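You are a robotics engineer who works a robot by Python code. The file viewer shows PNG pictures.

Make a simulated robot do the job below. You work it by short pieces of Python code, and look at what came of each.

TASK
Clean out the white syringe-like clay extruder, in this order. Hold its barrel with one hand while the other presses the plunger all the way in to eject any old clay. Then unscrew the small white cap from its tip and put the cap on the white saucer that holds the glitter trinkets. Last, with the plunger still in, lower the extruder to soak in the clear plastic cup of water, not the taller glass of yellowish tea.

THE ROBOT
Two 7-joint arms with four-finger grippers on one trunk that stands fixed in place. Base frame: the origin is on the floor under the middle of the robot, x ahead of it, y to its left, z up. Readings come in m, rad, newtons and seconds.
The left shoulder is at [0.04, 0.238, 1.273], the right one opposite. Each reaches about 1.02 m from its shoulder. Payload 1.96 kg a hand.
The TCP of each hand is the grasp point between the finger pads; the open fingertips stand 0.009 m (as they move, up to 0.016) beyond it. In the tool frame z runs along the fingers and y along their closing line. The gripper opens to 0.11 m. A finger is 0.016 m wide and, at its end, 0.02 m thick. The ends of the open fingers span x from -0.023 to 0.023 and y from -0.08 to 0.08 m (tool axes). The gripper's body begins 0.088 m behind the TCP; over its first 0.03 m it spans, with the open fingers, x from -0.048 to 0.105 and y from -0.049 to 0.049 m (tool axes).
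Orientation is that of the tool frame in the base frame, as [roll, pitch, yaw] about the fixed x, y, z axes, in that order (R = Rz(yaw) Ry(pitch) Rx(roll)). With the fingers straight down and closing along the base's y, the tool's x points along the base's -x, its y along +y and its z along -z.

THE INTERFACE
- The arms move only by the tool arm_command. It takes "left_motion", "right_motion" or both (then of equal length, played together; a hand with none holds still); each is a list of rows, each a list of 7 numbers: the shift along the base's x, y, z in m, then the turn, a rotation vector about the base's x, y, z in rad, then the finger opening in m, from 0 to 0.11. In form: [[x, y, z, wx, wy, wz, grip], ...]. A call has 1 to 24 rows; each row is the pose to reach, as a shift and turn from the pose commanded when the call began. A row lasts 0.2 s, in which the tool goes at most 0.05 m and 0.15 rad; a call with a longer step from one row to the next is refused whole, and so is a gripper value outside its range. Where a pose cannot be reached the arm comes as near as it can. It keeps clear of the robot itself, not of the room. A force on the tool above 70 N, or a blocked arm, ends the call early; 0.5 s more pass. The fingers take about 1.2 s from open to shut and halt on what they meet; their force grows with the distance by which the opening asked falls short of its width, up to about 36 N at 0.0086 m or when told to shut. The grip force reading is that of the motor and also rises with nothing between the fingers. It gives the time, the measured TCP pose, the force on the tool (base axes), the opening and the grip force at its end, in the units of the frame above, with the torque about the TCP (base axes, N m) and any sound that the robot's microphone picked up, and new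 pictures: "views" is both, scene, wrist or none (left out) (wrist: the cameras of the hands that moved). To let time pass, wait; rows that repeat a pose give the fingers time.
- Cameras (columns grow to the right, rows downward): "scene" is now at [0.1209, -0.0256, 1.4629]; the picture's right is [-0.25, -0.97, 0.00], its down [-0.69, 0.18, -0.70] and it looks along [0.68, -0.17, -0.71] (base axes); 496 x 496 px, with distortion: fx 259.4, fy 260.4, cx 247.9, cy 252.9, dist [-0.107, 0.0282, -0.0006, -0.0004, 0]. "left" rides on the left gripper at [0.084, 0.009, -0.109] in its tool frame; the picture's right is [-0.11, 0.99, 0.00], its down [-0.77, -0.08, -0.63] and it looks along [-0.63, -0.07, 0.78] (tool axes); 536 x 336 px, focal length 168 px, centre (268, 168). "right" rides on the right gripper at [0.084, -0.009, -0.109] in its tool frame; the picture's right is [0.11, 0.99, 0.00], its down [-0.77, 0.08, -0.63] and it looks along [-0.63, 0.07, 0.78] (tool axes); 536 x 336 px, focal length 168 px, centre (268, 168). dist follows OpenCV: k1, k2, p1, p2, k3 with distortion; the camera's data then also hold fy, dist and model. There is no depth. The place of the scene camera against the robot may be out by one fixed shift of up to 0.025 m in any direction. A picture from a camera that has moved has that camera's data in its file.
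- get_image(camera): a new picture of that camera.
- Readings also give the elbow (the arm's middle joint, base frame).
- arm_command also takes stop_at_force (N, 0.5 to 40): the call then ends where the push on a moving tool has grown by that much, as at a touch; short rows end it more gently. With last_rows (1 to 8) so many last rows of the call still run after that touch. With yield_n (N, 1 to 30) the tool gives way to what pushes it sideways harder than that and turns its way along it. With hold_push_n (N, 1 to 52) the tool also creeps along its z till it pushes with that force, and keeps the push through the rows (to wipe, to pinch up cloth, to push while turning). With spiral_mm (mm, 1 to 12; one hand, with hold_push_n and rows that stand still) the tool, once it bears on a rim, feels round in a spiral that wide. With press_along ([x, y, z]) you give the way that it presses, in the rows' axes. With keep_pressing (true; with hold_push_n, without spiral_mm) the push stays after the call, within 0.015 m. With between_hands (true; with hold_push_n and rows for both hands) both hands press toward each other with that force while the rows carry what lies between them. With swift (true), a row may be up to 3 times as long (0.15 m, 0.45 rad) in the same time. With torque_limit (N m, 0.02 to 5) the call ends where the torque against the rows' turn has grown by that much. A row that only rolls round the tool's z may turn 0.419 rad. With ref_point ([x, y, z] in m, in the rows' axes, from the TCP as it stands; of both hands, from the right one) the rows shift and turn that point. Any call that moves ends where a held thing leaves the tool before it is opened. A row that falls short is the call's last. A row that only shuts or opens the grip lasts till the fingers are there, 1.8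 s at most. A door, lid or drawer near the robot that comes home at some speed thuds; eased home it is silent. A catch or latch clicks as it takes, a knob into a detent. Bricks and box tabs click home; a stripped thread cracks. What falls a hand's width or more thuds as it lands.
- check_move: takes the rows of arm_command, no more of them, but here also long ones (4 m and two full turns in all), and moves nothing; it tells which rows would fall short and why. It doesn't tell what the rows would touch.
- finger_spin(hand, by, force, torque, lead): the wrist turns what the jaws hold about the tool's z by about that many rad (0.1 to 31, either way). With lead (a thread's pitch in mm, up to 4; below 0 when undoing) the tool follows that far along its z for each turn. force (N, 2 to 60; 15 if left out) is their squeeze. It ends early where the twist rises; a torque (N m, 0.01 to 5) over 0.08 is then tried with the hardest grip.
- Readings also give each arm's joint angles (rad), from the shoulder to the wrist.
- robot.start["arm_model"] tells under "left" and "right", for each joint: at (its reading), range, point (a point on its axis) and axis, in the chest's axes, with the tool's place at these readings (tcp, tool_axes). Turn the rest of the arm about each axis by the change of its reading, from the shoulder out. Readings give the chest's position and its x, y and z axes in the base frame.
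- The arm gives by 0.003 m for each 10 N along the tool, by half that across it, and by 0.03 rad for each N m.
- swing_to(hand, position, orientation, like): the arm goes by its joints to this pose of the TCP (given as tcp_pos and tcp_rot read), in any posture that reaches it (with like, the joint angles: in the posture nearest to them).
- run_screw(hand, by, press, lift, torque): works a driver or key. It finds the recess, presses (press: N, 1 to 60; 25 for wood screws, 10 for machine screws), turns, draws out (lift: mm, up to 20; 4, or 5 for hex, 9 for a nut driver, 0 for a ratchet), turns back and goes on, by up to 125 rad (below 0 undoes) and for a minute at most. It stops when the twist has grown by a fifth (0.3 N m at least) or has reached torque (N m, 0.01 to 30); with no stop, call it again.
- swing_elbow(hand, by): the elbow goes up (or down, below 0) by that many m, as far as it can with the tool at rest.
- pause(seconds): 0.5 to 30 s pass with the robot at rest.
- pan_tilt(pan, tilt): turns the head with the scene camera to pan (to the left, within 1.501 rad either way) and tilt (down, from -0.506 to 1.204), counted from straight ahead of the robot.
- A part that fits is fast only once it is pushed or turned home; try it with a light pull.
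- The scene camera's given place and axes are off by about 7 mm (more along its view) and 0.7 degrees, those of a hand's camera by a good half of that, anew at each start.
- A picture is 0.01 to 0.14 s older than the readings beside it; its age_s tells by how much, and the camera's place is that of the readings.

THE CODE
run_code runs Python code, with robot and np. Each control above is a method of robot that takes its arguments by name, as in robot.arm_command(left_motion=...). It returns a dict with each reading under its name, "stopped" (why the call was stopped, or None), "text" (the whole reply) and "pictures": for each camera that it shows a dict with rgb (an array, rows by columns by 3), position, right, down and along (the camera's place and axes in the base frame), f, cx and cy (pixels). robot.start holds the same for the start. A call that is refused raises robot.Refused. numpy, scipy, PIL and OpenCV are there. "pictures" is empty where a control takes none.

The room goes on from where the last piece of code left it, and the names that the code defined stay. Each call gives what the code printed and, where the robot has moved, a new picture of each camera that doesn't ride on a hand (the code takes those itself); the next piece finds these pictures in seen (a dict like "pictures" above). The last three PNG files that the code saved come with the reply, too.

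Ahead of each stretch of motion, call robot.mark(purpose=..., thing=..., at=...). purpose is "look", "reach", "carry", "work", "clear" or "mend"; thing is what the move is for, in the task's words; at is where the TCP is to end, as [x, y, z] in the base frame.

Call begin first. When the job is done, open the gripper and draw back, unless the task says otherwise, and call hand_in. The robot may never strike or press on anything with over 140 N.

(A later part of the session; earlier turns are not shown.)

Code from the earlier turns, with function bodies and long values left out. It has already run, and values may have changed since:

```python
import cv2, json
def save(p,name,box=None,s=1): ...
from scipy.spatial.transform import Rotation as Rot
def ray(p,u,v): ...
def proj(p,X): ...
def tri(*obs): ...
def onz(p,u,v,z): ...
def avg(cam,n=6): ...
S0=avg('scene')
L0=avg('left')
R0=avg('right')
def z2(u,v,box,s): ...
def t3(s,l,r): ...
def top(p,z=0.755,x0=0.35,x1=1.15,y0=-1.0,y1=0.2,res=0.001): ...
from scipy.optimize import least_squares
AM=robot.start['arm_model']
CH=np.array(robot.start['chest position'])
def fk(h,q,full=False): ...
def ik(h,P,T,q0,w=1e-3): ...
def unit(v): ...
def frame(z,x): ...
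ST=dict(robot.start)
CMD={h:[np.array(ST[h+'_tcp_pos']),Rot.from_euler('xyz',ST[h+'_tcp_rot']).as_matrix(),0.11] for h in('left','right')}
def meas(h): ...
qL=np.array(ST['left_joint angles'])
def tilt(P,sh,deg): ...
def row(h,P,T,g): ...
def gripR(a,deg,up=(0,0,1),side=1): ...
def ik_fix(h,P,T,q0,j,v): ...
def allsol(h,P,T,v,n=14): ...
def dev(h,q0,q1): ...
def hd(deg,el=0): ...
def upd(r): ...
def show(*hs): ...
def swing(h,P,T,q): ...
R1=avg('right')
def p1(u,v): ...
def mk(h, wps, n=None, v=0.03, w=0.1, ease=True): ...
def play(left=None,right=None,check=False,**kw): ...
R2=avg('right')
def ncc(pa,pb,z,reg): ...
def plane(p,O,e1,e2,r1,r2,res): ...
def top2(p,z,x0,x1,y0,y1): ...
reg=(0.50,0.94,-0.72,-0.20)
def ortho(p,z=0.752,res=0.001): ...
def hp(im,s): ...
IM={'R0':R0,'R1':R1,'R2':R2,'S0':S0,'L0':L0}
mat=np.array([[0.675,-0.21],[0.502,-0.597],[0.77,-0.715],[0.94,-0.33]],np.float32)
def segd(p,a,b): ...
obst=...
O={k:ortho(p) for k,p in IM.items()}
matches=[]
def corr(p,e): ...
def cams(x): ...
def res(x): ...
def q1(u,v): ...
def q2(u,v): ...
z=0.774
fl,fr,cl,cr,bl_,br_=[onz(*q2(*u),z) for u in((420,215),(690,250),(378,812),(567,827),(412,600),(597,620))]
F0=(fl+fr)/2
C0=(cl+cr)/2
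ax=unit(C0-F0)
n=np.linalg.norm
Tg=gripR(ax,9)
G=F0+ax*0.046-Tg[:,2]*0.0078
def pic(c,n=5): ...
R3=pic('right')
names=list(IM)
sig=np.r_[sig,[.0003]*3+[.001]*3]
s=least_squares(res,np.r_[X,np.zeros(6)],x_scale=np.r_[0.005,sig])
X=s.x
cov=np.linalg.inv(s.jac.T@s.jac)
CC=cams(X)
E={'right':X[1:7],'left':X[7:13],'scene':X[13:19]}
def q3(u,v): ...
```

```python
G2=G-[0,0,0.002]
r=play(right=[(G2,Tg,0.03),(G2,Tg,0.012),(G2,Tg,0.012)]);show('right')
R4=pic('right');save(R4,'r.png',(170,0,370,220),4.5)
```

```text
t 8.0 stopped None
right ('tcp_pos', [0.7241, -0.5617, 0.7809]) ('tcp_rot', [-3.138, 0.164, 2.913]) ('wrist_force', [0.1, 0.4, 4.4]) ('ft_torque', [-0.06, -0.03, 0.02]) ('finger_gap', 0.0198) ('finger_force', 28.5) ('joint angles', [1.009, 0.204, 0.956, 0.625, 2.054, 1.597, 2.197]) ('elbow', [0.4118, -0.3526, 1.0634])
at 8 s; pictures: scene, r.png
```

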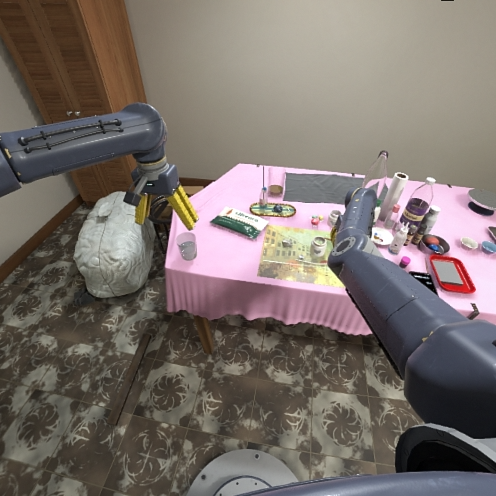

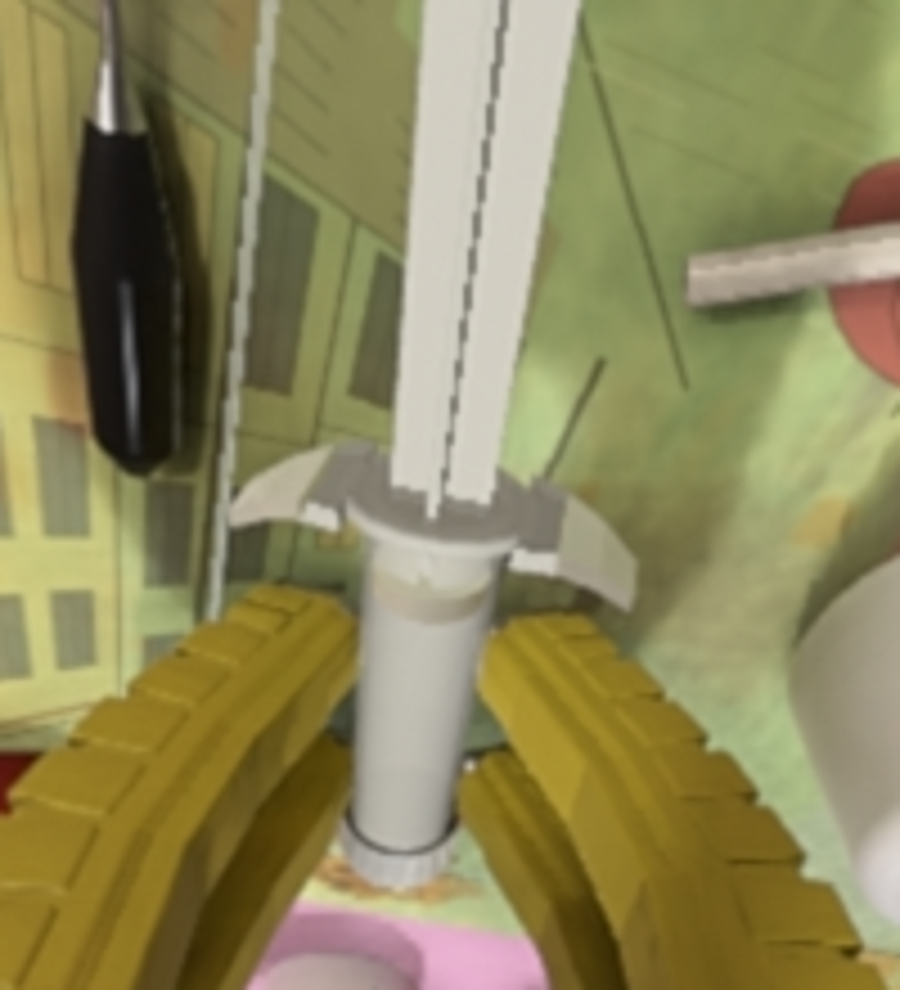

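```python
qR=np.array(ST['right_joint angles'])
best=[]
for lift_t,Pl in((9,np.array([0.705,-0.555,0.87])),(25,np.array([0.71,-0.53,0.90])),(40,np.array([0.72,-0.50,0.93]))):
    Tl=gripR(ax,lift_t);q0,e=ik_fix('right',Pl,Tl,qR,2,0.95)
    for head in(-70,-80):
      a1=hd(head);back=np.cross(a1,[0,0,1.])
      for pit in(0,10,20):
        up=back*np.cos(np.radians(pit))+np.array([0,0,1.])*np.sin(np.radians(pit))
        B=np.array([0.68,-0.27,0.92]);T=gripR(a1,9,up)
        for v in(-0.3,-0.5,-0.7):
            q,e=ik_fix('right',B,T,np.array([0.2,0.5,v,1.8,2.5,0.7,-0.8]),2,v)
            if e<1e-3:
                d=dev('right',q0,q);print(lift_t,head,pit,q.round(2),round(d[0],3),round(d[1],3),d[2][10].round(2),fk('right',q,True)[2][3].round(2))
```

```text
9 -70 0 [ 0.15  0.45 -0.3   1.78  2.83  0.31 -0.95] 0.127 0.87 [ 0.73 -0.66  0.97] [ 0.13 -0.42  0.88]
9 -70 0 [ 0.22  0.59 -0.5   1.78  2.37  0.41 -0.4 ] 0.197 0.87 [ 0.72 -0.69  1.04] [ 0.15 -0.47  0.91]
9 -70 0 [ 0.31  0.7  -0.7   1.78  2.15  0.55 -0.13] 0.252 0.87 [ 0.72 -0.69  1.09] [ 0.17 -0.51  0.95]
9 -70 10 [ 0.26  0.62 -0.5   1.86  2.81  0.61 -0.91] 0.187 0.87 [ 0.74 -0.66  1.03] [ 0.16 -0.48  0.92]
9 -70 10 [ 0.36  0.73 -0.7   1.86  2.62  0.66 -0.6 ] 0.245 0.87 [ 0.74 -0.67  1.09] [ 0.18 -0.52  0.96]
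9 -80 0 [ 0.14  0.36 -0.3   1.81  2.43  0.5  -0.76] 0.113 0.87 [ 0.71 -0.65  0.96] [ 0.13 -0.39  0.86]
9 -80 0 [ 0.21  0.51 -0.5   1.81  2.21  0.65 -0.47] 0.171 0.87 [ 0.71 -0.67  1.02] [ 0.15 -0.44  0.89]
9 -80 0 [ 0.31  0.63 -0.7   1.81  2.1   0.8  -0.29] 0.22 0.87 [ 0.72 -0.67  1.07] [ 0.18 -0.48  0.93]
9 -80 10 [ 0.18  0.38 -0.3   1.88  2.71  0.75 -1.15] 0.108 0.87 [ 0.72 -0.63  0.96] [ 0.14 -0.39  0.87]
9 -80 10 [ 0.25  0.53 -0.5   1.88  2.55  0.83 -0.85] 0.167 0.87 [ 0.72 -0.65  1.02] [ 0.16 -0.45  0.9 ]
9 -80 10 [ 0.35  0.65 -0.7   1.88  2.43  0.92 -0.63] 0.22 0.87 [ 0.73 -0.66  1.07] [ 0.19 -0.49  0.94]
9 -80 20 [ 0.23  0.39 -0.3   1.93  2.81  1.04 -1.39] 0.109 0.87 [ 0.72 -0.61  0.96] [ 0.17 -0.4   0.88]
9 -80 20 [ 0.31  0.55 -0.5   1.93  2.73  1.06 -1.12] 0.167 0.87 [ 0.73 -0.63  1.02] [ 0.18 -0.45  0.91]
9 -80 20 [ 0.41  0.67 -0.7   1.93  2.67  1.09 -0.9 ] 0.222 0.87 [ 0.74 -0.64  1.07] [ 0.21 -0.5   0.95]
25 -70 0 [ 0.15  0.45 -0.3   1.78  2.83  0.31 -0.95] 0.121 0.9 [ 0.74 -0.6   1.01] [ 0.13 -0.42  0.88]
25 -70 0 [ 0.22  0.59 -0.5   1.78  2.37  0.41 -0.4 ] 0.181 0.9 [ 0.73 -0.62  1.07] [ 0.15 -0.47  0.91]
25 -70 0 [ 0.31  0.7  -0.7   1.78  2.15  0.55 -0.13] 0.23 0.9 [ 0.73 -0.62  1.12] [ 0.17 -0.51  0.95]
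25 -70 10 [ 0.26  0.62 -0.5   1.86  2.81  0.61 -0.91] 0.176 0.9 [ 0.74 -0.59  1.06] [ 0.16 -0.48  0.92]
25 -70 10 [ 0.36  0.73 -0.7   1.86  2.62  0.66 -0.6 ] 0.229 0.9 [ 0.75 -0.59  1.12] [ 0.18 -0.52  0.96]
25 -80 0 [ 0.14  0.36 -0.3   1.81  2.43  0.5  -0.76] 0.105 0.9 [ 0.72 -0.59  0.99] [ 0.13 -0.39  0.86]
25 -80 0 [ 0.21  0.51 -0.5   1.81  2.21  0.65 -0.47] 0.155 0.9 [ 0.72 -0.61  1.04] [ 0.15 -0.44  0.89]
25 -80 0 [ 0.31  0.63 -0.7   1.81  2.1   0.8  -0.29] 0.199 0.9 [ 0.73 -0.6   1.09] [ 0.18 -0.48  0.93]
25 -80 10 [ 0.18  0.38 -0.3   1.88  2.71  0.75 -1.15] 0.103 0.9 [ 0.72 -0.57  1.  ] [ 0.14 -0.39  0.87]
25 -80 10 [ 0.25  0.53 -0.5   1.88  2.55  0.83 -0.85] 0.155 0.9 [ 0.73 -0.59  1.05] [ 0.16 -0.45  0.9 ]
25 -80 10 [ 0.35  0.65 -0.7   1.88  2.43  0.92 -0.63] 0.204 0.9 [ 0.74 -0.58  1.09] [ 0.19 -0.49  0.94]
25 -80 20 [ 0.23  0.39 -0.3   1.93  2.81  1.04 -1.39] 0.106 0.9 [ 0.73 -0.56  1.  ] [ 0.17 -0.4   0.88]
25 -80 20 [ 0.31  0.55 -0.5   1.93  2.73  1.06 -1.12] 0.158 0.9 [ 0.74 -0.57  1.05] [ 0.18 -0.45  0.91]
25 -80 20 [ 0.41  0.67 -0.7   1.93  2.67  1.09 -0.9 ] 0.21 0.9 [ 0.75 -0.56  1.1 ] [ 0.21 -0.5   0.95]
40 -70 0 [ 0.15  0.45 -0.3   1.78  2.83  0.31 -0.95] 0.108 0.92 [ 0.74 -0.55  1.03] [ 0.13 -0.42  0.88]
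40 -70 0 [ 0.22  0.59 -0.5   1.78  2.37  0.41 -0.4 ] 0.159 0.92 [ 0.74 -0.57  1.08] [ 0.15 -0.47  0.91]
40 -70 0 [ 0.31  0.7  -0.7   1.78  2.15  0.55 -0.13] 0.204 0.92 [ 0.74 -0.56  1.13] [ 0.17 -0.51  0.95]
40 -70 10 [ 0.26  0.62 -0.5   1.86  2.81  0.61 -0.91] 0.161 0.92 [ 0.75 -0.54  1.09] [ 0.16 -0.48  0.92]
40 -70 10 [ 0.36  0.73 -0.7   1.86  2.62  0.66 -0.6 ] 0.21 0.92 [ 0.76 -0.53  1.13] [ 0.18 -0.52  0.96]
40 -80 0 [ 0.14  0.36 -0.3   1.81  2.43  0.5  -0.76] 0.09 0.92 [ 0.72 -0.55  1.02] [ 0.13 -0.39  0.86]
40 -80 0 [ 0.21  0.51 -0.5   1.81  2.21  0.65 -0.47] 0.134 0.92 [ 0.73 -0.55  1.06] [ 0.15 -0.44  0.89]
40 -80 0 [ 0.31  0.63 -0.7   1.81  2.1   0.8  -0.29] 0.176 0.92 [ 0.74 -0.55  1.1 ] [ 0.18 -0.48  0.93]
40 -80 10 [ 0.18  0.38 -0.3   1.88  2.71  0.75 -1.15] 0.093 0.92 [ 0.73 -0.52  1.02] [ 0.14 -0.39  0.87]
40 -80 10 [ 0.25  0.53 -0.5   1.88  2.55  0.83 -0.85] 0.139 0.92 [ 0.74 -0.53  1.07] [ 0.16 -0.45  0.9 ]
40 -80 10 [ 0.35  0.65 -0.7   1.88  2.43  0.92 -0.63] 0.185 0.92 [ 0.75 -0.52  1.11] [ 0.19 -0.49  0.94]
40 -80 20 [ 0.23  0.39 -0.3   1.93  2.81  1.04 -1.39] 0.098 0.92 [ 0.73 -0.51  1.03] [ 0.17 -0.4   0.88]
40 -80 20 [ 0.31  0.55 -0.5   1.93  2.73  1.06 -1.12] 0.147 0.92 [ 0.75 -0.51  1.07] [ 0.18 -0.45  0.91]
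40 -80 20 [ 0.41  0.67 -0.7   1.93  2.67  1.09 -0.9 ] 0.196 0.92 [ 0.76 -0.5   1.12] [ 0.21 -0.5   0.95]
at 8 s; pictures: none, as the robot has not moved
```

```python
Pm,Tm=meas('right')
# extruder frame: origin flange rear centre, x toward cap, y along wings, z toward right hand
W0=np.c_[ax,np.cross([0,0,1.],ax),[0,0,1.]]
feat3={'wl':(238,534),'wr':(644,575),'il':(360,527),'ir':(540,544),'rl':(407,478),'rr':(503,488),'rt':(453,505),'cl':(352,815),'cr':(468,825)}
feat4={'wl':(230,524),'wr':(628,609),'il':(334,527),'ir':(510,565),'rl':(394,485),'rr':(491,505),'rt':(432,516),'cl':(341,824),'cr':(458,834)}
wl=tri(q1(332,432),q2(210,310),q3(238,532))[0];wr=tri(q1(658,466),q2(855,380),q3(644,572))[0]
zf={'wl':.7805,'wr':.7805,'il':.7805,'ir':.7805,'rl':.7745,'rr':.7745,'rt':.781,'cl':.7745,'cr':.7745}
Pw={k:onz(*q3(*v),zf[k]) for k,v in feat3.items()}
F0=(Pw['rl']+Pw['rr'])/2;F0[2]=0.7738;C0=(Pw['cl']+Pw['cr'])/2;C0[2]=0.7735;axx=unit(C0-F0);zz=unit(np.array([0,0,1.])-axx*axx[2]);W0=np.c_[axx,np.cross(zz,axx),zz]
Pe={k:W0.T@(v-F0) for k,v in Pw.items()};print(Pe)
def f(x):
    W=W0@Rot.from_rotvec(x[3:]).as_matrix()
    return np.r_[np.concatenate([proj(R4,F0+x[:3]+W@Pe[k])-z2(*feat4[k],(170,0),4.5) for k in Pe]),x[2]/0.004,x[4]/0.1]
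s_=least_squares(f,np.zeros(6));print(s_.x,s_.fun)
Fh=Tm.T@(F0+s_.x[:3]-Pm);Wh=Tm.T@W0@Rot.from_rotvec(s_.x[3:]).as_matrix();print(Fh,Wh)
a1=hd(-75);back=np.cross(a1,[0,0,1.]);up=back*np.cos(np.radians(10))+np.array([0,0,1.])*np.sin(np.radians(10))
B=np.array([0.68,-0.27,0.92]);TB=gripR(a1,9,up);qB,e=ik_fix('right',B,TB,np.array([0.2,0.5,-.6,1.8,2.5,0.7,-0.8]),2,-0.6);print(qB,e)
Fw=B+TB@Fh;Ww=TB@Wh;print(Fw,Ww)
for sg in(1,-1):
    TL=frame(Ww[:,0],sg*Ww[:,1]);PL=Fw-Ww[:,0]*0.15
    print(TL[:,0],Rot.from_matrix(TL@CMD['left'][1].T).magnitude(),ik('left',PL,TL,qL),ik('left',Fw,TL,qL))
    a2=hd(-120);C=np.array([0.58,-0.12,1.0]);TL2=frame(a2,TL[:,0]);Pc=np.array([0.83,0.02,0.87]);Tc=tilt(Pc,(0.04,.238),20);Tc=frame(Tc[:,2],-sg*Tc[:,0]*np.sign(Ww[2,1]))
    print(robot.check_move(left_motion=[row('left',PL,TL,0),row('left',Fw,TL,0),row('left',C-a2*.09,TL2,0),row('left',Pc-Tc[:,2]*0.11,Tc,0),row('left',Pc,Tc,0)])['text'])
```

```text
{'wl': array([ 0.0084, -0.0307,  0.0067]), 'wr': array([0.0081, 0.0297, 0.0067]), 'il': array([ 0.0051, -0.0131,  0.0067]), 'ir': array([0.0047, 0.0131, 0.0067]), 'rl': array([ 0.0001, -0.007 ,  0.0007]), 'rr': array([-0.0001,  0.007 ,  0.0007]), 'rt': array([-0.0002, -0.0003,  0.0072]), 'cl': array([ 0.0819, -0.0132,  0.001 ]), 'cr': array([0.0823, 0.0132, 0.001 ])}
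[ 0.0011 -0.0029 -0.0004  0.1718 -0.0053 -0.0059] [-0.9463  0.1047 -0.6483 -0.3742  1.3901  0.4736  1.6794 -0.1818 -0.1975  0.1345 -0.7191 -0.119  -0.5924 -0.0052  0.3946 -1.8626 -0.3693  1.8308
 -0.1092 -0.053 ]
[ 0.0424 -0.0029  0.0006] [[-0.9868 -0.0306 -0.1593]
 [-0.0024  0.9847 -0.1744]
 [ 0.1622 -0.1717 -0.9717]]
[ 0.2991  0.6412 -0.6     1.8731  2.5904  0.7527 -0.7299] 4.999058078701673e-15
[ 0.6756 -0.2279  0.9159] [[ 0.2639  0.0001 -0.9645]
 [-0.9645 -0.0034 -0.2639]
 [-0.0033  1.     -0.0008]]
[ 0.0001 -0.0034  1.    ] 2.521655307585299 (array([ 0.7463,  0.3871, -1.1395,  1.3775,  2.7297, -0.5267,  1.4834]), np.float64(8.394604296080047e-06)) (array([ 0.8186,  0.0457, -1.122 ,  1.0132,  2.6751, -0.5519,  1.4611]), np.float64(6.725893454544949e-06))
left hand would fall short: row 4, 5 (row 4: joint 4, 5, 6 at its end (1 is at the shoulder); short by 0.177 m and 4.328 rad; another posture of the arm reaches the last pose)
[-0.0001  0.0034 -1.    ] 1.754113384334423 (array([ 0.4568,  0.1146, -0.4699,  1.3776,  1.9971, -1.0248, -1.0725]), np.float64(1.6945346645942495e-05)) (array([ 0.6354, -0.1107, -0.6082,  1.0134,  2.0217, -0.8534, -1.2943]), np.float64(2.2878178675526957e-05))
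every row is in reach
at 8 s; pictures: scene
```

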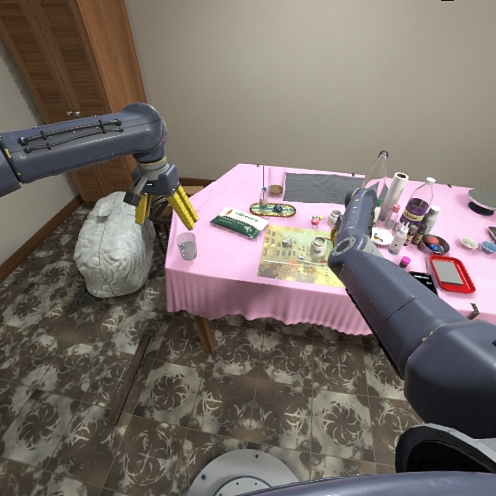

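```python
Fh[1]=-0.001
B=np.array([0.68,-0.27,0.935]);qB,e=ik_fix('right',B,TB,qB,2,-0.6)
Fw=B+TB@Fh;Ww=TB@Wh;TL=frame(Ww[:,0],-Ww[:,1]);PL=Fw-Ww[:,0]*0.16
CMD['right'][2]=0.008
N=20
Rp=mk('right',[(G2+[0,0,0.05],Tg,0.008),([0.72,-0.545,0.885],gripR(ax,20),0.008),([0.72,-0.50,0.935],gripR(ax,40),0.008)],n=N)
Lp=mk('left',[(PL,TL,0.0)],n=N)
print(play(Lp,Rp,check=True))
robot.mark(purpose='carry',thing='clay extruder',at=B.tolist())
r=play(Lp,Rp);show('left','right')
R5=pic('right');save(R5,'r.png',s=2)
```

```text
every row is in reach
t 12.4 stopped None
left ('tcp_pos', [0.6335, -0.0749, 0.9343]) ('tcp_rot', [2.691, 1.566, 1.388]) ('wrist_force', [-0.4, 0.1, 0.1]) ('ft_torque', [-0.02, 0.02, -0.02]) ('finger_gap', 0.0) ('finger_force', 28.3) ('joint angles', [0.599, 0.321, -0.824, 1.438, 2.248, -0.695, -1.234]) ('elbow', [0.2978, 0.355, 0.9309])
right ('tcp_pos', [0.7199, -0.4998, 0.9346]) ('tcp_rot', [-3.139, 0.698, 2.914]) ('wrist_force', [0.0, 0.4, 0.5]) ('ft_torque', [0.07, 0.01, -0.01]) ('finger_gap', 0.0188) ('finger_force', 25.3) ('joint angles', [0.864, -0.148, 0.932, 1.571, 2.286, 1.737, 1.873]) ('elbow', [0.3901, -0.2016, 0.9985])
at 12 s; pictures: scene, r.png
```

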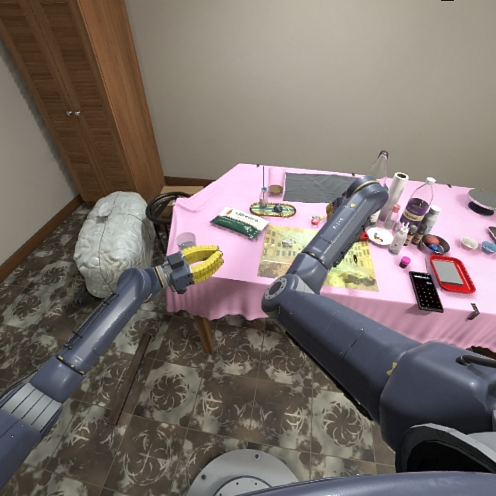

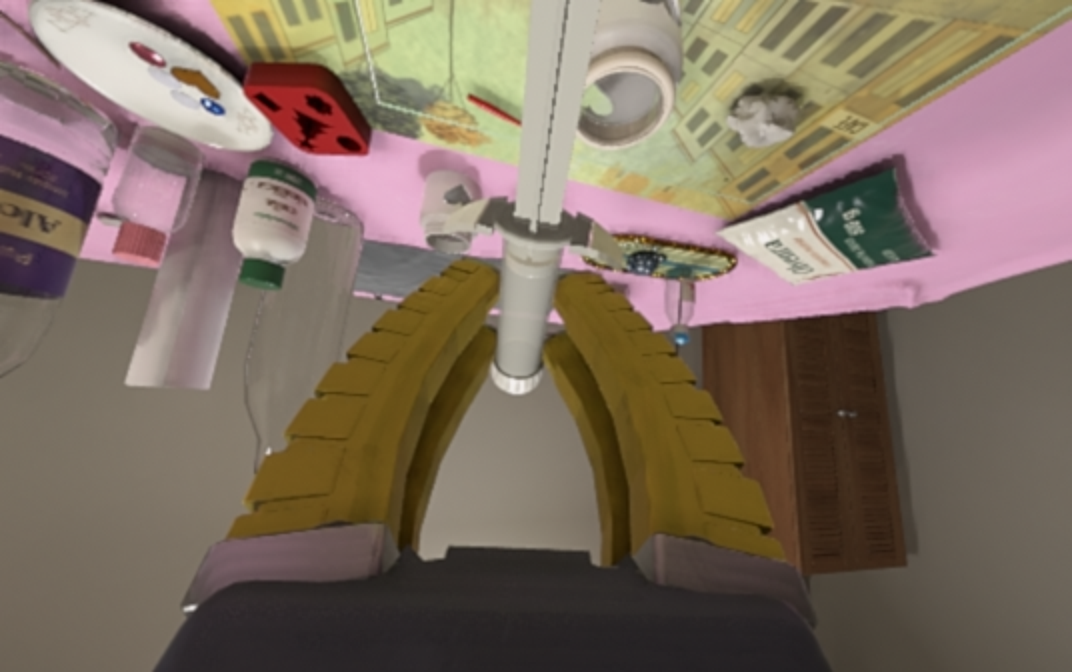

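```python
qR=np.array(ST['right_joint angles'])
d=dev('right',qR,qB);print(d[0],d[1])
mn=1;zmin=2
for s_ in np.linspace(0,1,21):
    P,T,pts=fk('right',qR+(qB-qR)*s_,True);th=P+T@(Fh-Wh[:,0]*0.088)
    mn=min(mn,np.linalg.norm(th-PL));zmin=min(zmin,th[2],pts[5][2])
print(mn,zmin)
assert d[0]<0.19 and mn>0.05 and zmin>0.84
r=swing('right',B,TB,qB);show('left','right')
R6=pic('right');save(R6,'r.png',s=2);L6=pic('left');save(L6,'l.png',s=2);S6=pic('scene');save(S6,'s.png',(170,220,330,340),6)
```

```text
0.17925121005221356 0.9349459594429328
0.07199999374921848 0.862365619792589
Traceback (most recent call last):
  File "code22", line 10, in <module>
    r=swing('right',B,TB,qB);show('left','right')
  File "code10", line 8, in swing
    r=upd(robot.swing_to(hand=h,position=list(map(float,P)),orientation=list(map(float,Rot.from_matrix(T).as_euler('xyz'))),like=list(map(float,q))))
          ~~~~~~~~~~~~~~^^^^^^^^^^^^^^^^^^^^^^^^^^^^^^^^^^^^^^^^^^^^^^^^^^^^^^^^^^^^^^^^^^^^^^^^^^^^^^^^^^^^^^^^^^^^^^^^^^^^^^^^^^^^^^^^^^^^^^^^^^^^
Refused: it found no way there; nothing moved
at 12 s; pictures: scene
```

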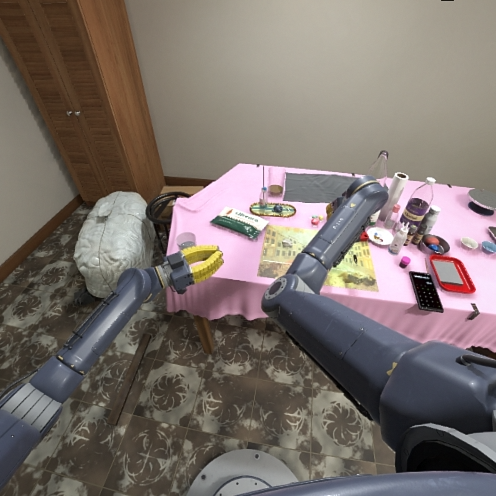

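```python
done=False
for v in(-0.5,-0.42,-0.35):
    q,e=ik_fix('right',B,TB,qB,2,v);print(v,q,e,dev('right',qR,q)[:2])
    try:
        r=swing('right',B,TB,q);done=True;break
    except robot.Refused as ex: print(ex)
if done:
    show('left','right')
    R6=pic('right');save(R6,'r.png',s=2);L6=pic('left');save(L6,'l.png',s=2);S6=pic('scene');save(S6,'s.png',(170,220,330,340),6)
else: print(robot.check_move(right_motion=[row('right',B,TB,0.008)])['text'])
```

```text
-0.5 [ 0.267   0.5905 -0.5     1.9035  2.6936  0.758  -0.8986] 1.1703930142822698e-10 (np.float64(0.15527535310269044), np.float64(0.9349459594429328))
it found no way there; nothing moved
-0.42 [ 0.2338  0.5337 -0.42    1.9035  2.7632  0.7376 -1.0224] 4.2334066531930515e-09 (np.float64(0.13593786828451965), np.float64(0.9349459594429328))
it found no way there; nothing moved
-0.35 [ 0.2085  0.4792 -0.35    1.9035  2.8303  0.7242 -1.1425] 4.3171924919791537e-07 (np.float64(0.11917562333994322), np.float64(0.9349459594429328))
it found no way there; nothing moved
every row is in reach
at 12 s; pictures: scene
```

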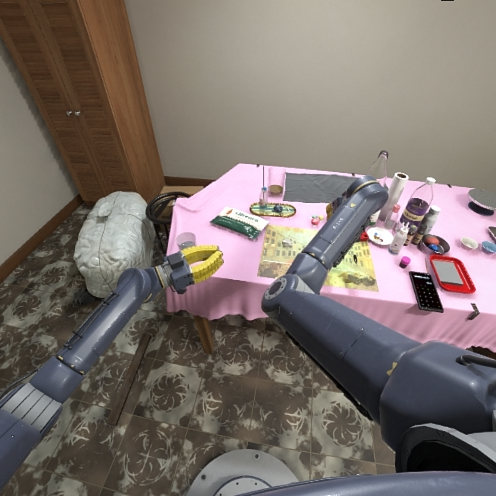

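```python
done=False
for off,dz in((0.04,0),(0.08,0),(0.13,0),(0.13,0.03)):
  for v in(-0.55,-0.42):
    Bx=B+a1*off+[0,0,dz]
    q,e=ik_fix('right',Bx,TB,qB,2,v);print(off,v,q,e,dev('right',qR,q)[:2])
    try:
        r=swing('right',Bx,TB,q);done=True;break
    except robot.Refused as ex: print(ex)
  if done: break
if done:
    show('left','right')
    R6=pic('right');save(R6,'r.png',s=2);L6=pic('left');save(L6,'l.png',s=2);S6=pic('scene');save(S6,'s.png',(170,220,330,340),6)
```

```text
0.04 -0.55 [ 0.3069  0.6967 -0.55    1.8558  2.7036  0.6917 -0.7532] 1.9524088475281026e-09 (np.float64(0.17769580772309237), np.float64(0.9349459594429328))
it found no way there; nothing moved
0.04 -0.42 [ 0.2513  0.613  -0.42    1.8558  2.8239  0.6635 -0.9568] 1.5995276065291797e-06 (np.float64(0.14656690729346042), np.float64(0.9349459594429328))
it found no way there; nothing moved
0.08 -0.55 [ 0.3239  0.7606 -0.55    1.798   2.7513  0.6017 -0.6833] 3.208743726583491e-09 (np.float64(0.1860726424253869), np.float64(0.9349459594429328))
it found no way there; nothing moved
0.08 -0.42 [ 0.2771  0.6982 -0.4496  1.7985  2.8323  0.5838 -0.8322] 0.0038567088394288198 (np.float64(0.16088160705053653), np.float64(0.9345351960541481))
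it found no way there; nothing moved
0.13 -0.55 [ 0.3472  0.8258 -0.55    1.7112  2.8119  0.479  -0.6084] 4.632249482116165e-09 (np.float64(0.1940666725969895), np.float64(0.9349459594429328))
it found no way there; nothing moved
0.13 -0.42 [ 0.3104  0.7859 -0.4842  1.7118  2.8323  0.4681 -0.6772] 0.008465938530348044 (np.float64(0.1754077537713341), np.float64(0.9338145147624627))
it found no way there; nothing moved
0.13 -0.55 [ 0.3827  0.8686 -0.5751  1.7673  2.8323  0.542  -0.6162] 0.003601620893656237 (np.float64(0.2306067164371445), np.float64(0.9349459594429328))
it found no way there; nothing moved
0.13 -0.42 [ 0.3442  0.8316 -0.514   1.7689  2.8323  0.5352 -0.6642] 0.0128854905397466 (np.float64(0.21541303061764375), np.float64(0.9349459594429328))
it found no way there; nothing moved
at 12 s; pictures: scene
```

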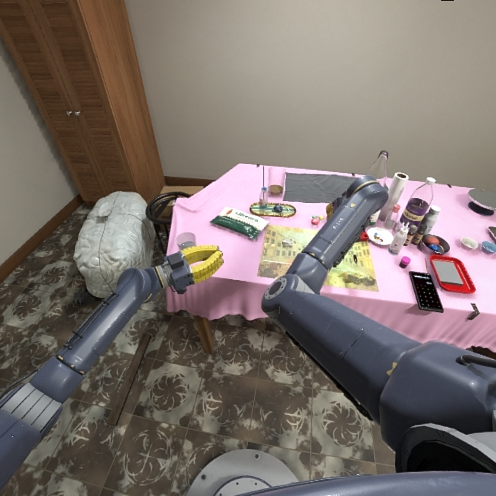

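```python
def seqtest(head,pit,B,h2,el2,C,via=None):
    a1=hd(head);back=np.cross(a1,[0,0,1.]);up=back*np.cos(np.radians(pit))+np.array([0,0,1.])*np.sin(np.radians(pit))
    T=gripR(a1,9,up);B=np.array(B);Fw=B+T@Fh;Ww=T@Wh;TL=frame(Ww[:,0],-Ww[:,1])
    a2=hd(h2,el2);C=np.array(C);TL2=frame(a2,TL[:,0]);T2=frame(-a2,np.cross(T[:,1],-a2))
    RR=[row('right',B,T,0.02),row('right',B,T,0.02),row('right',B-T[:,2]*0.05,T,0.05),row('right',C+a2*0.05,T2,0.05),row('right',C,T2,0.05)]
    LL=[row('left',Fw-a1*0.16,TL,0),row('left',Fw,TL,0.02),row('left',Fw,TL,0.02),row('left',C-a2*0.09,TL2,0.02),row('left',C-a2*0.09,TL2,0.02)]
    if via: RR=[row('right',*via,0.02)]+RR;LL=[LL[0]]+LL
    return robot.check_move(right_motion=RR,left_motion=LL)['text']
for head,pit in((-75,10),(-85,-10)):
    for h2,el2,C in((-120,0,[0.58,-0.12,1.0]),(-140,0,[0.58,-0.12,1.0]),(-100,0,[0.58,-0.2,0.95]),(-130,-20,[0.6,-0.12,0.97]),(-130,25,[0.6,-0.12,0.97])):
        print(head,pit,h2,el2,seqtest(head,pit,B,h2,el2,C))
```

```text
-75 10 -120 0 right hand would fall short: row 4, 5 (row 4: joint 3, 6 at its end (1 is at the shoulder); short by 0.069 m and 0.489 rad; another posture of the arm reaches the last pose)
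-75 10 -140 0 left hand would fall short: row 4, 5 (row 4: the arm is stretched; short by 0.068 m and 0.436 rad; no clear posture reaches the last pose from here)
right hand would fall short: row 4, 5 (row 4: joint 2, 3, 6 at its end (1 is at the shoulder); short by 0.078 m and 0.332 rad; another posture of the arm reaches the last pose)
-75 10 -100 0 right hand would fall short: row 4, 5 (row 4: joint 3, 6 at its end (1 is at the shoulder); short by 0.008 m and 0.14 rad; another posture of the arm reaches the last pose)
-75 10 -130 -20 right hand would fall short: row 4, 5 (row 4: joint 2, 6 at its end (1 is at the shoulder); short by 0.087 m and 0.663 rad; another posture of the arm reaches the last pose)
-75 10 -130 25 left hand would fall short: row 4, 5 (row 4: the arm is stretched; short by 0.088 m and 0.541 rad; no clear posture reaches the last pose from here)
right hand would fall short: row 5 (row 5: the arm would meet the robot's body; short by 0.037 m and 0.0 rad; another posture of the arm reaches the last pose)
-85 -10 -120 0 right hand would fall short: row 1, 2, 3, 4, 5 (row 1: joint 2, 3, 5 at its end (1 is at the shoulder); short by 0.014 m and 0.105 rad; another posture of the arm reaches the last pose)
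-85 -10 -140 0 left hand would fall short: row 4, 5 (row 4: the arm is stretched; short by 0.095 m and 0.506 rad; no clear posture reaches the last pose from here)
right hand would fall short: row 1, 2, 3, 4, 5 (row 1: joint 2, 3, 5 at its end (1 is at the shoulder); short by 0.014 m and 0.105 rad; another posture of the arm reaches the last pose)
-85 -10 -100 0 right hand would fall short: row 1, 2, 3, 4, 5 (row 1: joint 2, 3, 5 at its end (1 is at the shoulder); short by 0.014 m and 0.105 rad; another posture of the arm reaches the last pose)
-85 -10 -130 -20 right hand would fall short: row 1, 2, 3, 4, 5 (row 1: joint 2, 3, 5 at its end (1 is at the shoulder); short by 0.014 m and 0.105 rad; another posture of the arm reaches the last pose)
-85 -10 -130 25 left hand would fall short: row 4, 5 (row 4: the arm is stretched; short by 0.115 m and 0.593 rad; no clear posture reaches the last pose from here)
right hand would fall short: row 1, 2, 3, 4, 5 (row 1: joint 2, 3, 5 at its end (1 is at the shoulder); short by 0.014 m and 0.105 rad; another posture of the arm reaches the last pose)
at 12 s; pictures: scene
```

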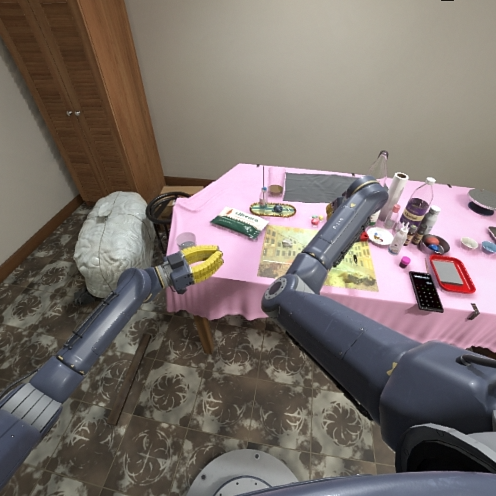

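```python
def rod(a,t):
    K=np.array([[0,-a[2],a[1]],[a[2],0,-a[0]],[-a[1],a[0],0]]);return np.eye(3)+np.sin(t)*K+(1-np.cos(t))*K@K
MA={h:dict(a=[unit(a) for a in AM[h]['axis']],p=np.array(AM[h]['point']),at=np.array(AM[h]['at']),tcp=np.array(AM[h]['tcp']),T=Rot.from_matrix(np.array(AM[h]['tool_axes']).T).as_matrix(),rg=np.array(AM[h]['range'])) for h in AM}
def jac(h,q):
    m=MA[h];R=np.eye(3);t=np.zeros(3);ps=[];As=[]
    for i in range(7):
        ps.append(R@m['p'][i]+t+CH);As.append(R@m['a'][i]);Ri=rod(m['a'][i],q[i]-m['at'][i]);t=t+R@(m['p'][i]-Ri@m['p'][i]);R=R@Ri
    P=R@m['tcp']+t+CH;As=np.array(As);ps=np.array(ps)
    return P,R@m['T'],np.r_[np.cross(As,P-ps).T,As.T],ps
def sim(h,q,path,k=0.0,it=3):
    q=np.array(q,float);out=[];rg=MA[h]['rg'];mid=rg.mean(1)
    for P,T,g in path:
        for _ in range(it):
            p,t,J,ps=jac(h,q);e=np.r_[P-p,Rot.from_matrix(T@t.T).as_rotvec()]
            Ji=J.T@np.linalg.inv(J@J.T+1e-5*np.eye(6));q=q+Ji@e+k*(np.eye(7)-Ji@J)@(mid-q)
        out.append(q.copy())
    return np.array(out)
for k in(0,0.003,0.01):
    print(k,sim('left',qL,Lp,k)[-1],sim('right',[1.009,0.204,0.956,0.625,2.054,1.597,2.197],Rp,k)[-1])
print(ST['left_joint angles'],ST['right_joint angles'])
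print(sim('right',qR,mk('right',[(B,TB,0.008)]))[::3])
```

```text
0 [ 0.6085  0.3299 -0.8465  1.4334  2.2833 -0.6826 -1.2612] [ 0.8752 -0.1556  0.9502  1.5697  2.2797  1.7306  1.8581]
0.003 [ 0.5929  0.3164 -0.813   1.4334  2.2482 -0.7086 -1.2318] [ 0.9482 -0.2007  1.0705  1.5697  2.232   1.6795  1.7791]
0.01 [ 0.5613  0.2858 -0.7428  1.4334  2.1809 -0.7661 -1.1757] [ 1.0817 -0.2551  1.2794  1.5697  2.1668  1.5771  1.658 ]
[0.599, 0.321, -0.824, 1.438, 2.248, -0.695, -1.234] [0.864, -0.148, 0.932, 1.571, 2.286, 1.737, 1.873]
[[ 0.8651 -0.1628  0.9482  1.5881  2.3011  1.7514  1.8885]
 [ 0.8686 -0.2338  1.0261  1.6671  2.3722  1.7958  1.9727]
 [ 0.8772 -0.338   1.1431  1.7616  2.4981  1.8118  2.0948]
 [ 0.8978 -0.4623  1.2916  1.8431  2.6776  1.7778  2.2293]
 [ 0.9306 -0.5815  1.4479  1.8906  2.8839  1.7094  2.3441]
 [ 0.9634 -0.6696  1.5739  1.9039  3.0638  1.6425  2.4191]]
at 12 s; pictures: none, as the robot has not moved
```

```python
def poseR(head,pit):
    a=hd(head);back=np.cross(a,[0,0,1.]);return gripR(a,9,back*np.cos(np.radians(pit))+np.array([0,0,1.])*np.sin(np.radians(pit)))
done=False
for head,pit,v,Bx in((-80,0,-0.4,B),(-85,0,-0.25,B+[0,-0.03,0]),(-88,0,-0.25,B+[0,-0.10,0.01]),(-88,0,-0.1,B+[-0.03,-0.10,0.04])):
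    Tx=poseR(head,pit);q,e=ik_fix('right',Bx,Tx,qB,2,v);print(head,v,q,e,dev('right',qR,q)[:2])
    try:
        r=swing('right',Bx,Tx,q);done=True;break
    except robot.Refused as ex: print(ex)
if done:
    show('left','right')
    R6=pic('right');save(R6,'r.png',s=2);L6=pic('left');save(L6,'l.png',s=2);S6=pic('scene');save(S6,'s.png',(170,220,330,340),6)
```

```text
-80 -0.4 [ 0.1846  0.4493 -0.4     1.8393  2.3538  0.6051 -0.6513] 1.6444674024841665e-10 (np.float64(0.11736571764812351), np.float64(0.9349459594429328))
it found no way there; nothing moved
-85 -0.25 [ 0.1407  0.3515 -0.25    1.8352  2.4148  0.576  -0.8078] 1.866365024673314e-09 (np.float64(0.08375224747193036), np.float64(0.9349459594429328))
it found no way there; nothing moved
-88 -0.25 [ 0.146   0.4974 -0.25    1.8254  2.3934  0.6093 -0.6599] 3.1687108032107656e-11 (np.float64(0.11411002281884376), np.float64(0.9349459594429328))
it found no way there; nothing moved
-88 -0.1 [ 0.075   0.4141 -0.1     1.9668  2.6242  0.6303 -0.9983] 1.9874199063629443e-08 (np.float64(0.12048802567480958), np.float64(0.9349459594429328))
it found no way there; nothing moved
at 12 s; pictures: scene
```

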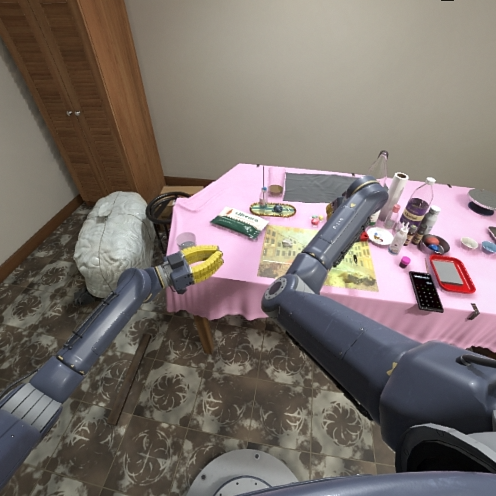

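```python
from scipy.spatial.transform import Slerp
import time
def lin(A,B_,n):
    s=np.arange(1,n+1)/n;T=Slerp([0,1],Rot.from_matrix([A[1],B_[1]]))(s).as_matrix()
    return [(A[0]+(B_[0]-A[0])*s[i],T[i],0) for i in range(n)]
def poseR(head,pit,el=0):
    a=hd(head,el);back=unit(np.cross(a,[0,0,1.]));u=np.cross(back,a);return gripR(a,9,back*np.cos(np.radians(pit))+u*np.sin(np.radians(pit)))
def ori(head,el,roll): return frame(hd(head,el),[0,0,-1])@Rot.from_rotvec([0,0,np.radians(roll)]).as_matrix()
def elbow_down(h,q):
    q=q.copy();P,T,_,_=jac(h,q);rg=MA[h]['rg']
    for i in range(100):
        p,t,J,ps=jac(h,q);nv=np.linalg.svd(J)[2][-1]*0.05
        c=[sim(h,q+s*nv,[(P,T,0)],it=1)[0] for s in(1,-1)];zs=[jac(h,x)[3][3][2] for x in c];k=int(np.argmin(zs))
        if zs[k]>ps[3][2]-2e-4 or np.any(c[k]>rg[:,1]-0.08) or np.any(c[k]<rg[:,0]+0.08): break
        q=c[k]
    return q
cur=(CMD['right'][0],CMD['right'][1])
Ps=np.array([0.72,-0.74,0.80])
def full(via,press,un,ed,verbose=False):
    Q=[sim('right',qR,lin(cur,via,10),it=2)];q=Q[-1][-1]
    if ed: q=elbow_down('right',q);Q.append(q[None])
    Q.append(sim('right',q,lin(via,press,12),it=2))
    bk=(press[0]-press[1][:,2]*0.05,press[1])
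    Q.append(sim('right',Q[-1][-1],lin(press,bk,2)+lin(bk,un,14),it=2))
    A=np.vstack(Q);rg=MA['right']['rg'];mg=min((rg[:,1]-A).min(),(A-rg[:,0]).min())
    if verbose:
        for x in Q: print(x[::2].round(2) if verbose>1 else x[-1].round(2),jac('right',x[-1])[3][[3,5]].round(2).tolist())
    return mg,np.abs(A[:,5]).min(),A[-1]
for ed in(0,1):
  for pit in(0,-15,-30):
    for head in(-75,-90):
        press=(B,poseR(head,pit));via=(np.array([0.71,-0.44,0.99]),ori(-30,5,-20))
        a2=hd(-110,-25);un=(np.array([0.56,-0.17,1.0]),frame(-a2,np.cross(press[1][:,1],-a2)))
        print('ed',ed,pit,head,full(via,press,un,ed,True))
```

```text
[ 0.45 -0.33  0.68  1.71  3.32  0.32  1.94] [[0.25, -0.12, 0.9], [0.51, -0.33, 0.97]]
[ 0.6  -0.62  1.15  1.83  3.55  1.37  2.72] [[0.26, -0.01, 0.97], [0.45, -0.29, 0.94]]
[ 0.38 -0.26  0.73  1.61  3.93  2.32  2.6 ] [[0.22, -0.15, 0.88], [0.49, -0.36, 0.9]]
ed 0 0 -75 (np.float64(-1.0641050975804864), np.float64(0.3192402637234066), array([ 0.3768, -0.2566,  0.7264,  1.6147,  3.9264,  2.3189,  2.5986]))
[ 0.45 -0.33  0.68  1.71  3.32  0.32  1.94] [[0.25, -0.12, 0.9], [0.51, -0.33, 0.97]]
[ 0.6  -0.73  1.15  1.84  3.71  0.98  2.74] [[0.25, 0.04, 0.99], [0.45, -0.23, 0.94]]
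[ 0.34 -0.22  0.66  1.61  4.04  2.21  2.66] [[0.21, -0.16, 0.87], [0.49, -0.36, 0.9]]
ed 0 0 -90 (np.float64(-1.1805857498964536), np.float64(0.3192402637234066), array([ 0.3435, -0.2175,  0.6568,  1.6147,  4.0429,  2.2113,  2.6625]))
[ 0.45 -0.33  0.68  1.71  3.32  0.32  1.94] [[0.25, -0.12, 0.9], [0.51, -0.33, 0.97]]
[ 0.44 -0.52  0.98  1.67  4.08  1.19  2.62] [[0.23, -0.04, 0.92], [0.46, -0.29, 0.88]]
[ 0.28 -0.13  0.51  1.61  4.27  2.    2.54] [[0.19, -0.2, 0.86], [0.49, -0.36, 0.9]]
ed 0 -15 -75 (np.float64(-1.4039205505188694), np.float64(0.3192402637234066), array([ 0.2818, -0.1255,  0.5116,  1.6147,  4.2663,  2.    ,  2.5391]))
[ 0.45 -0.33  0.68  1.71  3.32  0.32  1.94] [[0.25, -0.12, 0.9], [0.51, -0.33, 0.97]]
[ 0.37 -0.58  0.84  1.68  4.37  0.77  2.53] [[0.2, -0.02, 0.92], [0.46, -0.23, 0.88]]
[ 0.23 -0.    0.34  1.61  4.51  1.77  2.57] [[0.17, -0.25, 0.85], [0.49, -0.36, 0.9]]
ed 0 -15 -90 (np.float64(-1.646469864730912), np.float64(0.3192402637234066), array([ 0.2257, -0.0024,  0.3427,  1.6147,  4.5088,  1.7697,  2.5671]))
[ 0.45 -0.33  0.68  1.71  3.32  0.32  1.94] [[0.25, -0.12, 0.9], [0.51, -0.33, 0.97]]
[ 0.34 -0.38  0.76  1.46  4.69  1.08  2.33] [[0.2, -0.1, 0.88], [0.48, -0.29, 0.82]]
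[0.21 0.04 0.29 1.61 4.59 1.7  2.41] [[0.16, -0.27, 0.85], [0.49, -0.36, 0.9]]
ed 0 -30 -75 (np.float64(-1.855267769123928), np.float64(0.3192402637234066), array([0.2117, 0.0405, 0.288 , 1.6146, 4.5857, 1.6985, 2.4138]))
[ 0.45 -0.33  0.68  1.71  3.32  0.32  1.94] [[0.25, -0.12, 0.9], [0.51, -0.33, 0.97]]
[ 0.26 -0.36  0.54  1.46  5.24  0.74  1.94] [[0.17, -0.1, 0.87], [0.49, -0.23, 0.82]]
[ 0.18  0.29 -0.02  1.61  5.02  1.34  2.3 ] [[0.15, -0.37, 0.86], [0.49, -0.36, 0.9]]
ed 0 -30 -90 (np.float64(-2.384624060030618), np.float64(0.2731194943190737), array([ 0.1774,  0.2944, -0.0215,  1.6145,  5.0209,  1.3417,  2.3031]))
[ 0.45 -0.33  0.68  1.71  3.32  0.32  1.94] [[0.25, -0.12, 0.9], [0.51, -0.33, 0.97]]
[ 0.45 -0.33  0.68  1.71  3.32  0.32  1.94] [[0.25, -0.12, 0.9], [0.51, -0.33, 0.97]]
[ 0.6  -0.62  1.15  1.83  3.55  1.37  2.72] [[0.26, -0.01, 0.97], [0.45, -0.29, 0.94]]
[ 0.38 -0.26  0.73  1.61  3.93  2.32  2.6 ] [[0.22, -0.15, 0.88], [0.49, -0.36, 0.9]]
ed 1 0 -75 (np.float64(-1.0641050975804864), np.float64(0.3192402637234066), array([ 0.3768, -0.2566,  0.7264,  1.6147,  3.9264,  2.3189,  2.5986]))
[ 0.45 -0.33  0.68  1.71  3.32  0.32  1.94] [[0.25, -0.12, 0.9], [0.51, -0.33, 0.97]]
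[ 0.45 -0.33  0.68  1.71  3.32  0.32  1.94] [[0.25, -0.12, 0.9], [0.51, -0.33, 0.97]]
[ 0.6  -0.73  1.15  1.84  3.71  0.98  2.74] [[0.25, 0.04, 0.99], [0.45, -0.23, 0.94]]
[ 0.34 -0.22  0.66  1.61  4.04  2.21  2.66] [[0.21, -0.16, 0.87], [0.49, -0.36, 0.9]]
ed 1 0 -90 (np.float64(-1.1805857498964536), np.float64(0.3192402637234066), array([ 0.3435, -0.2175,  0.6568,  1.6147,  4.0429,  2.2113,  2.6625]))
[ 0.45 -0.33  0.68  1.71  3.32  0.32  1.94] [[0.25, -0.12, 0.9], [0.51, -0.33, 0.97]]
[ 0.45 -0.33  0.68  1.71  3.32  0.32  1.94] [[0.25, -0.12, 0.9], [0.51, -0.33, 0.97]]
[ 0.44 -0.52  0.98  1.67  4.08  1.19  2.62] [[0.23, -0.04, 0.92], [0.46, -0.29, 0.88]]
[ 0.28 -0.13  0.51  1.61  4.27  2.    2.54] [[0.19, -0.2, 0.86], [0.49, -0.36, 0.9]]
ed 1 -15 -75 (np.float64(-1.4039205505188694), np.float64(0.3192402637234066), array([ 0.2818, -0.1255,  0.5116,  1.6147,  4.2663,  2.    ,  2.5391]))
[ 0.45 -0.33  0.68  1.71  3.32  0.32  1.94] [[0.25, -0.12, 0.9], [0.51, -0.33, 0.97]]
[ 0.45 -0.33  0.68  1.71  3.32  0.32  1.94] [[0.25, -0.12, 0.9], [0.51, -0.33, 0.97]]
[ 0.37 -0.58  0.84  1.68  4.37  0.77  2.53] [[0.2, -0.02, 0.92], [0.46, -0.23, 0.88]]
[ 0.23 -0.    0.34  1.61  4.51  1.77  2.57] [[0.17, -0.25, 0.85], [0.49, -0.36, 0.9]]
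ed 1 -15 -90 (np.float64(-1.646469864730912), np.float64(0.3192402637234066), array([ 0.2257, -0.0024,  0.3427,  1.6147,  4.5088,  1.7697,  2.5671]))
[ 0.45 -0.33  0.68  1.71  3.32  0.32  1.94] [[0.25, -0.12, 0.9], [0.51, -0.33, 0.97]]
[ 0.45 -0.33  0.68  1.71  3.32  0.32  1.94] [[0.25, -0.12, 0.9], [0.51, -0.33, 0.97]]
[ 0.34 -0.38  0.76  1.46  4.69  1.08  2.33] [[0.2, -0.1, 0.88], [0.48, -0.29, 0.82]]
[0.21 0.04 0.29 1.61 4.59 1.7  2.41] [[0.16, -0.27, 0.85], [0.49, -0.36, 0.9]]
ed 1 -30 -75 (np.float64(-1.855267769123928), np.float64(0.3192402637234066), array([0.2117, 0.0405, 0.288 , 1.6146, 4.5857, 1.6985, 2.4138]))
[ 0.45 -0.33  0.68  1.71  3.32  0.32  1.94] [[0.25, -0.12, 0.9], [0.51, -0.33, 0.97]]
[ 0.45 -0.33  0.68  1.71  3.32  0.32  1.94] [[0.25, -0.12, 0.9], [0.51, -0.33, 0.97]]
[ 0.26 -0.36  0.54  1.46  5.24  0.74  1.94] [[0.17, -0.1, 0.87], [0.49, -0.23, 0.82]]
[ 0.18  0.29 -0.02  1.61  5.02  1.34  2.3 ] [[0.15, -0.37, 0.86], [0.49, -0.36, 0.9]]
ed 1 -30 -90 (np.float64(-2.384624060030618), np.float64(0.2731194943190737), array([ 0.1774,  0.2944, -0.0215,  1.6145,  5.0209,  1.3417,  2.3031]))
at 12 s; pictures: none, as the robot has not moved
```

```python
def minrot(a,b):
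    c=np.cross(a,b);return Rot.from_rotvec(unit(c)*np.arctan2(np.linalg.norm(c),a@b)).as_matrix()
def Rz(t): return Rot.from_rotvec([0,0,t]).as_matrix()
qL=np.array(ST['left_joint angles'])
def plan(head,pit,B,sg,h2,el2,C,roll=0,el=0):
    a1=hd(head,el);T=poseR(head,pit,el);B=np.array(B);Fw=B+T@Fh;Ww=T@Wh;TL=frame(Ww[:,0],sg*Ww[:,1])
    a2=hd(h2,el2);C=np.array(C);TL2=minrot(TL[:,2],a2)@TL;T2=minrot(T[:,2],-a2)@T@Rz(roll)
    RR=[(B,T),(B,T),(B-T[:,2]*0.05,T),(C+a2*0.05,T2),(C,T2)]
    LL=[(Fw-a1*0.15,TL),(Fw,TL),(Fw,TL),(C-a2*0.09,TL2),(C-a2*0.09,TL2)]
    return RR,LL
def simw(h,q,W,n=10):
    A=(CMD[h][0],CMD[h][1]);out=[];mg=9;rg=MA[h]['rg']
    for w in W:
        Q=sim(h,q,lin(A,w,n),it=2);q=Q[-1];A=w;out.append(q);mg=min(mg,(rg[:,1]-Q).min(),(Q-rg[:,0]).min())
    return np.array(out).round(2),round(mg,2)
def chk(RR,LL): return robot.check_move(right_motion=[row('right',*w,0.02) for w in RR],left_motion=[row('left',*w,0.02) for w in LL])['text']
for head,pit,Bx in((-60,75,[0.68,-0.38,0.92]),(-55,60,[0.68,-0.40,0.92])):
  for sg in(1,-1):
    for h2,el2,C in((-60,60,[0.55,-0.30,1.07]),(-75,55,[0.53,-0.32,1.06])):
        RR,LL=plan(head,pit,Bx,sg,h2,el2,C)
        print('==',head,pit,sg,h2,el2,chk(RR,LL));a=simw('right',qR,RR);b=simw('left',qL,LL);print('R',a[0][[0,4]].tolist(),a[1]);print('L',b[0][[0,1,4]].tolist(),b[1],LL[0][1][:,0])
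```

```text
== -60 75 1 -60 60 every row is in reach
R [[1.01, -0.36, 1.05, 1.58, 1.67, 2.04, 2.56], [1.69, -0.41, 1.76, 1.64, 0.39, 2.52, 1.92]] -0.01
L [[0.48, 0.1, -0.95, 1.53, 1.03, -0.22, -2.47], [0.88, -0.15, -1.4, 0.95, 1.13, 0.22, -2.38], [0.71, -0.24, -1.5, 0.73, 0.26, 1.76, -2.61]] 0.16 [0.7863 0.4501 0.4233]
== -60 75 1 -75 55 every row is in reach
R [[1.01, -0.36, 1.05, 1.58, 1.67, 2.04, 2.56], [1.72, -0.33, 1.85, 1.73, 0.44, 2.5, 1.76]] 0.01
L [[0.48, 0.1, -0.95, 1.53, 1.03, -0.22, -2.47], [0.88, -0.15, -1.4, 0.95, 1.13, 0.22, -2.38], [0.77, -0.19, -1.6, 0.78, 0.27, 1.68, -2.5]] 0.21 [0.7863 0.4501 0.4233]
== -60 75 -1 -60 60 left hand would fall short: row 4, 5 (row 4: the arm would meet the robot's body; short by 0.165 m and 1.047 rad; no clear posture reaches the last pose from here)
R [[1.01, -0.36, 1.05, 1.58, 1.67, 2.04, 2.56], [1.69, -0.41, 1.76, 1.64, 0.39, 2.52, 1.92]] -0.01
L [[0.68, 0.2, -1.27, 1.53, 2.33, 0.16, -0.58], [0.69, -0.22, -0.99, 0.95, 2.29, -0.16, -0.62], [0.37, -0.5, -0.26, 0.73, 3.05, -1.69, -1.03]] -0.19 [-0.7863 -0.4501 -0.4233]
== -60 75 -1 -75 55 left hand would fall short: row 4, 5 (row 4: the arm would meet the robot's body; short by 0.15 m and 0.89 rad; no clear posture reaches the last pose from here)
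R [[1.01, -0.36, 1.05, 1.58, 1.67, 2.04, 2.56], [1.72, -0.33, 1.85, 1.73, 0.44, 2.5, 1.76]] 0.01
L [[0.68, 0.2, -1.27, 1.53, 2.33, 0.16, -0.58], [0.69, -0.22, -0.99, 0.95, 2.29, -0.16, -0.62], [0.39, -0.43, -0.38, 0.78, 3.0, -1.62, -0.94]] -0.14 [-0.7863 -0.4501 -0.4233]
== -55 60 1 -60 60 every row is in reach
R [[0.98, -0.3, 1.13, 1.65, 1.93, 2.15, 2.35], [1.66, -0.41, 1.71, 1.64, 0.35, 2.6, 1.71]] -0.01
L [[0.42, 0.02, -0.94, 1.54, 0.38, -0.24, -2.18], [0.69, -0.27, -1.02, 0.92, 0.37, 0.05, -2.21], [0.56, -0.28, -1.08, 0.73, -0.16, 1.62, -2.7]] 0.12 [0.629  0.4364 0.6434]
== -55 60 1 -75 55 every row is in reach
R [[0.98, -0.3, 1.13, 1.65, 1.93, 2.15, 2.35], [1.69, -0.34, 1.81, 1.73, 0.4, 2.58, 1.54]] 0.07
L [[0.42, 0.02, -0.94, 1.54, 0.38, -0.24, -2.18], [0.69, -0.27, -1.02, 0.92, 0.37, 0.05, -2.21], [0.61, -0.22, -1.2, 0.78, -0.13, 1.55, -2.59]] 0.13 [0.629  0.4364 0.6434]
== -55 60 -1 -60 60 every row is in reach
R [[0.98, -0.3, 1.13, 1.65, 1.93, 2.15, 2.35], [1.66, -0.41, 1.71, 1.64, 0.35, 2.6, 1.71]] -0.01
L [[0.7, 0.15, -1.36, 1.54, 2.21, 0.4, -0.82], [0.62, -0.31, -0.86, 0.92, 1.94, -0.11, -0.73], [0.36, -0.55, -0.11, 0.73, 2.92, -1.74, -1.27]] -0.15 [-0.629  -0.4364 -0.6434]
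== -55 60 -1 -75 55 every row is in reach
R [[0.98, -0.3, 1.13, 1.65, 1.93, 2.15, 2.35], [1.69, -0.34, 1.81, 1.73, 0.4, 2.58, 1.54]] 0.07
L [[0.7, 0.15, -1.36, 1.54, 2.21, 0.4, -0.82], [0.62, -0.31, -0.86, 0.92, 1.94, -0.11, -0.73], [0.37, -0.49, -0.23, 0.78, 2.86, -1.69, -1.17]] -0.09 [-0.629  -0.4364 -0.6434]
at 12 s; pictures: scene
```

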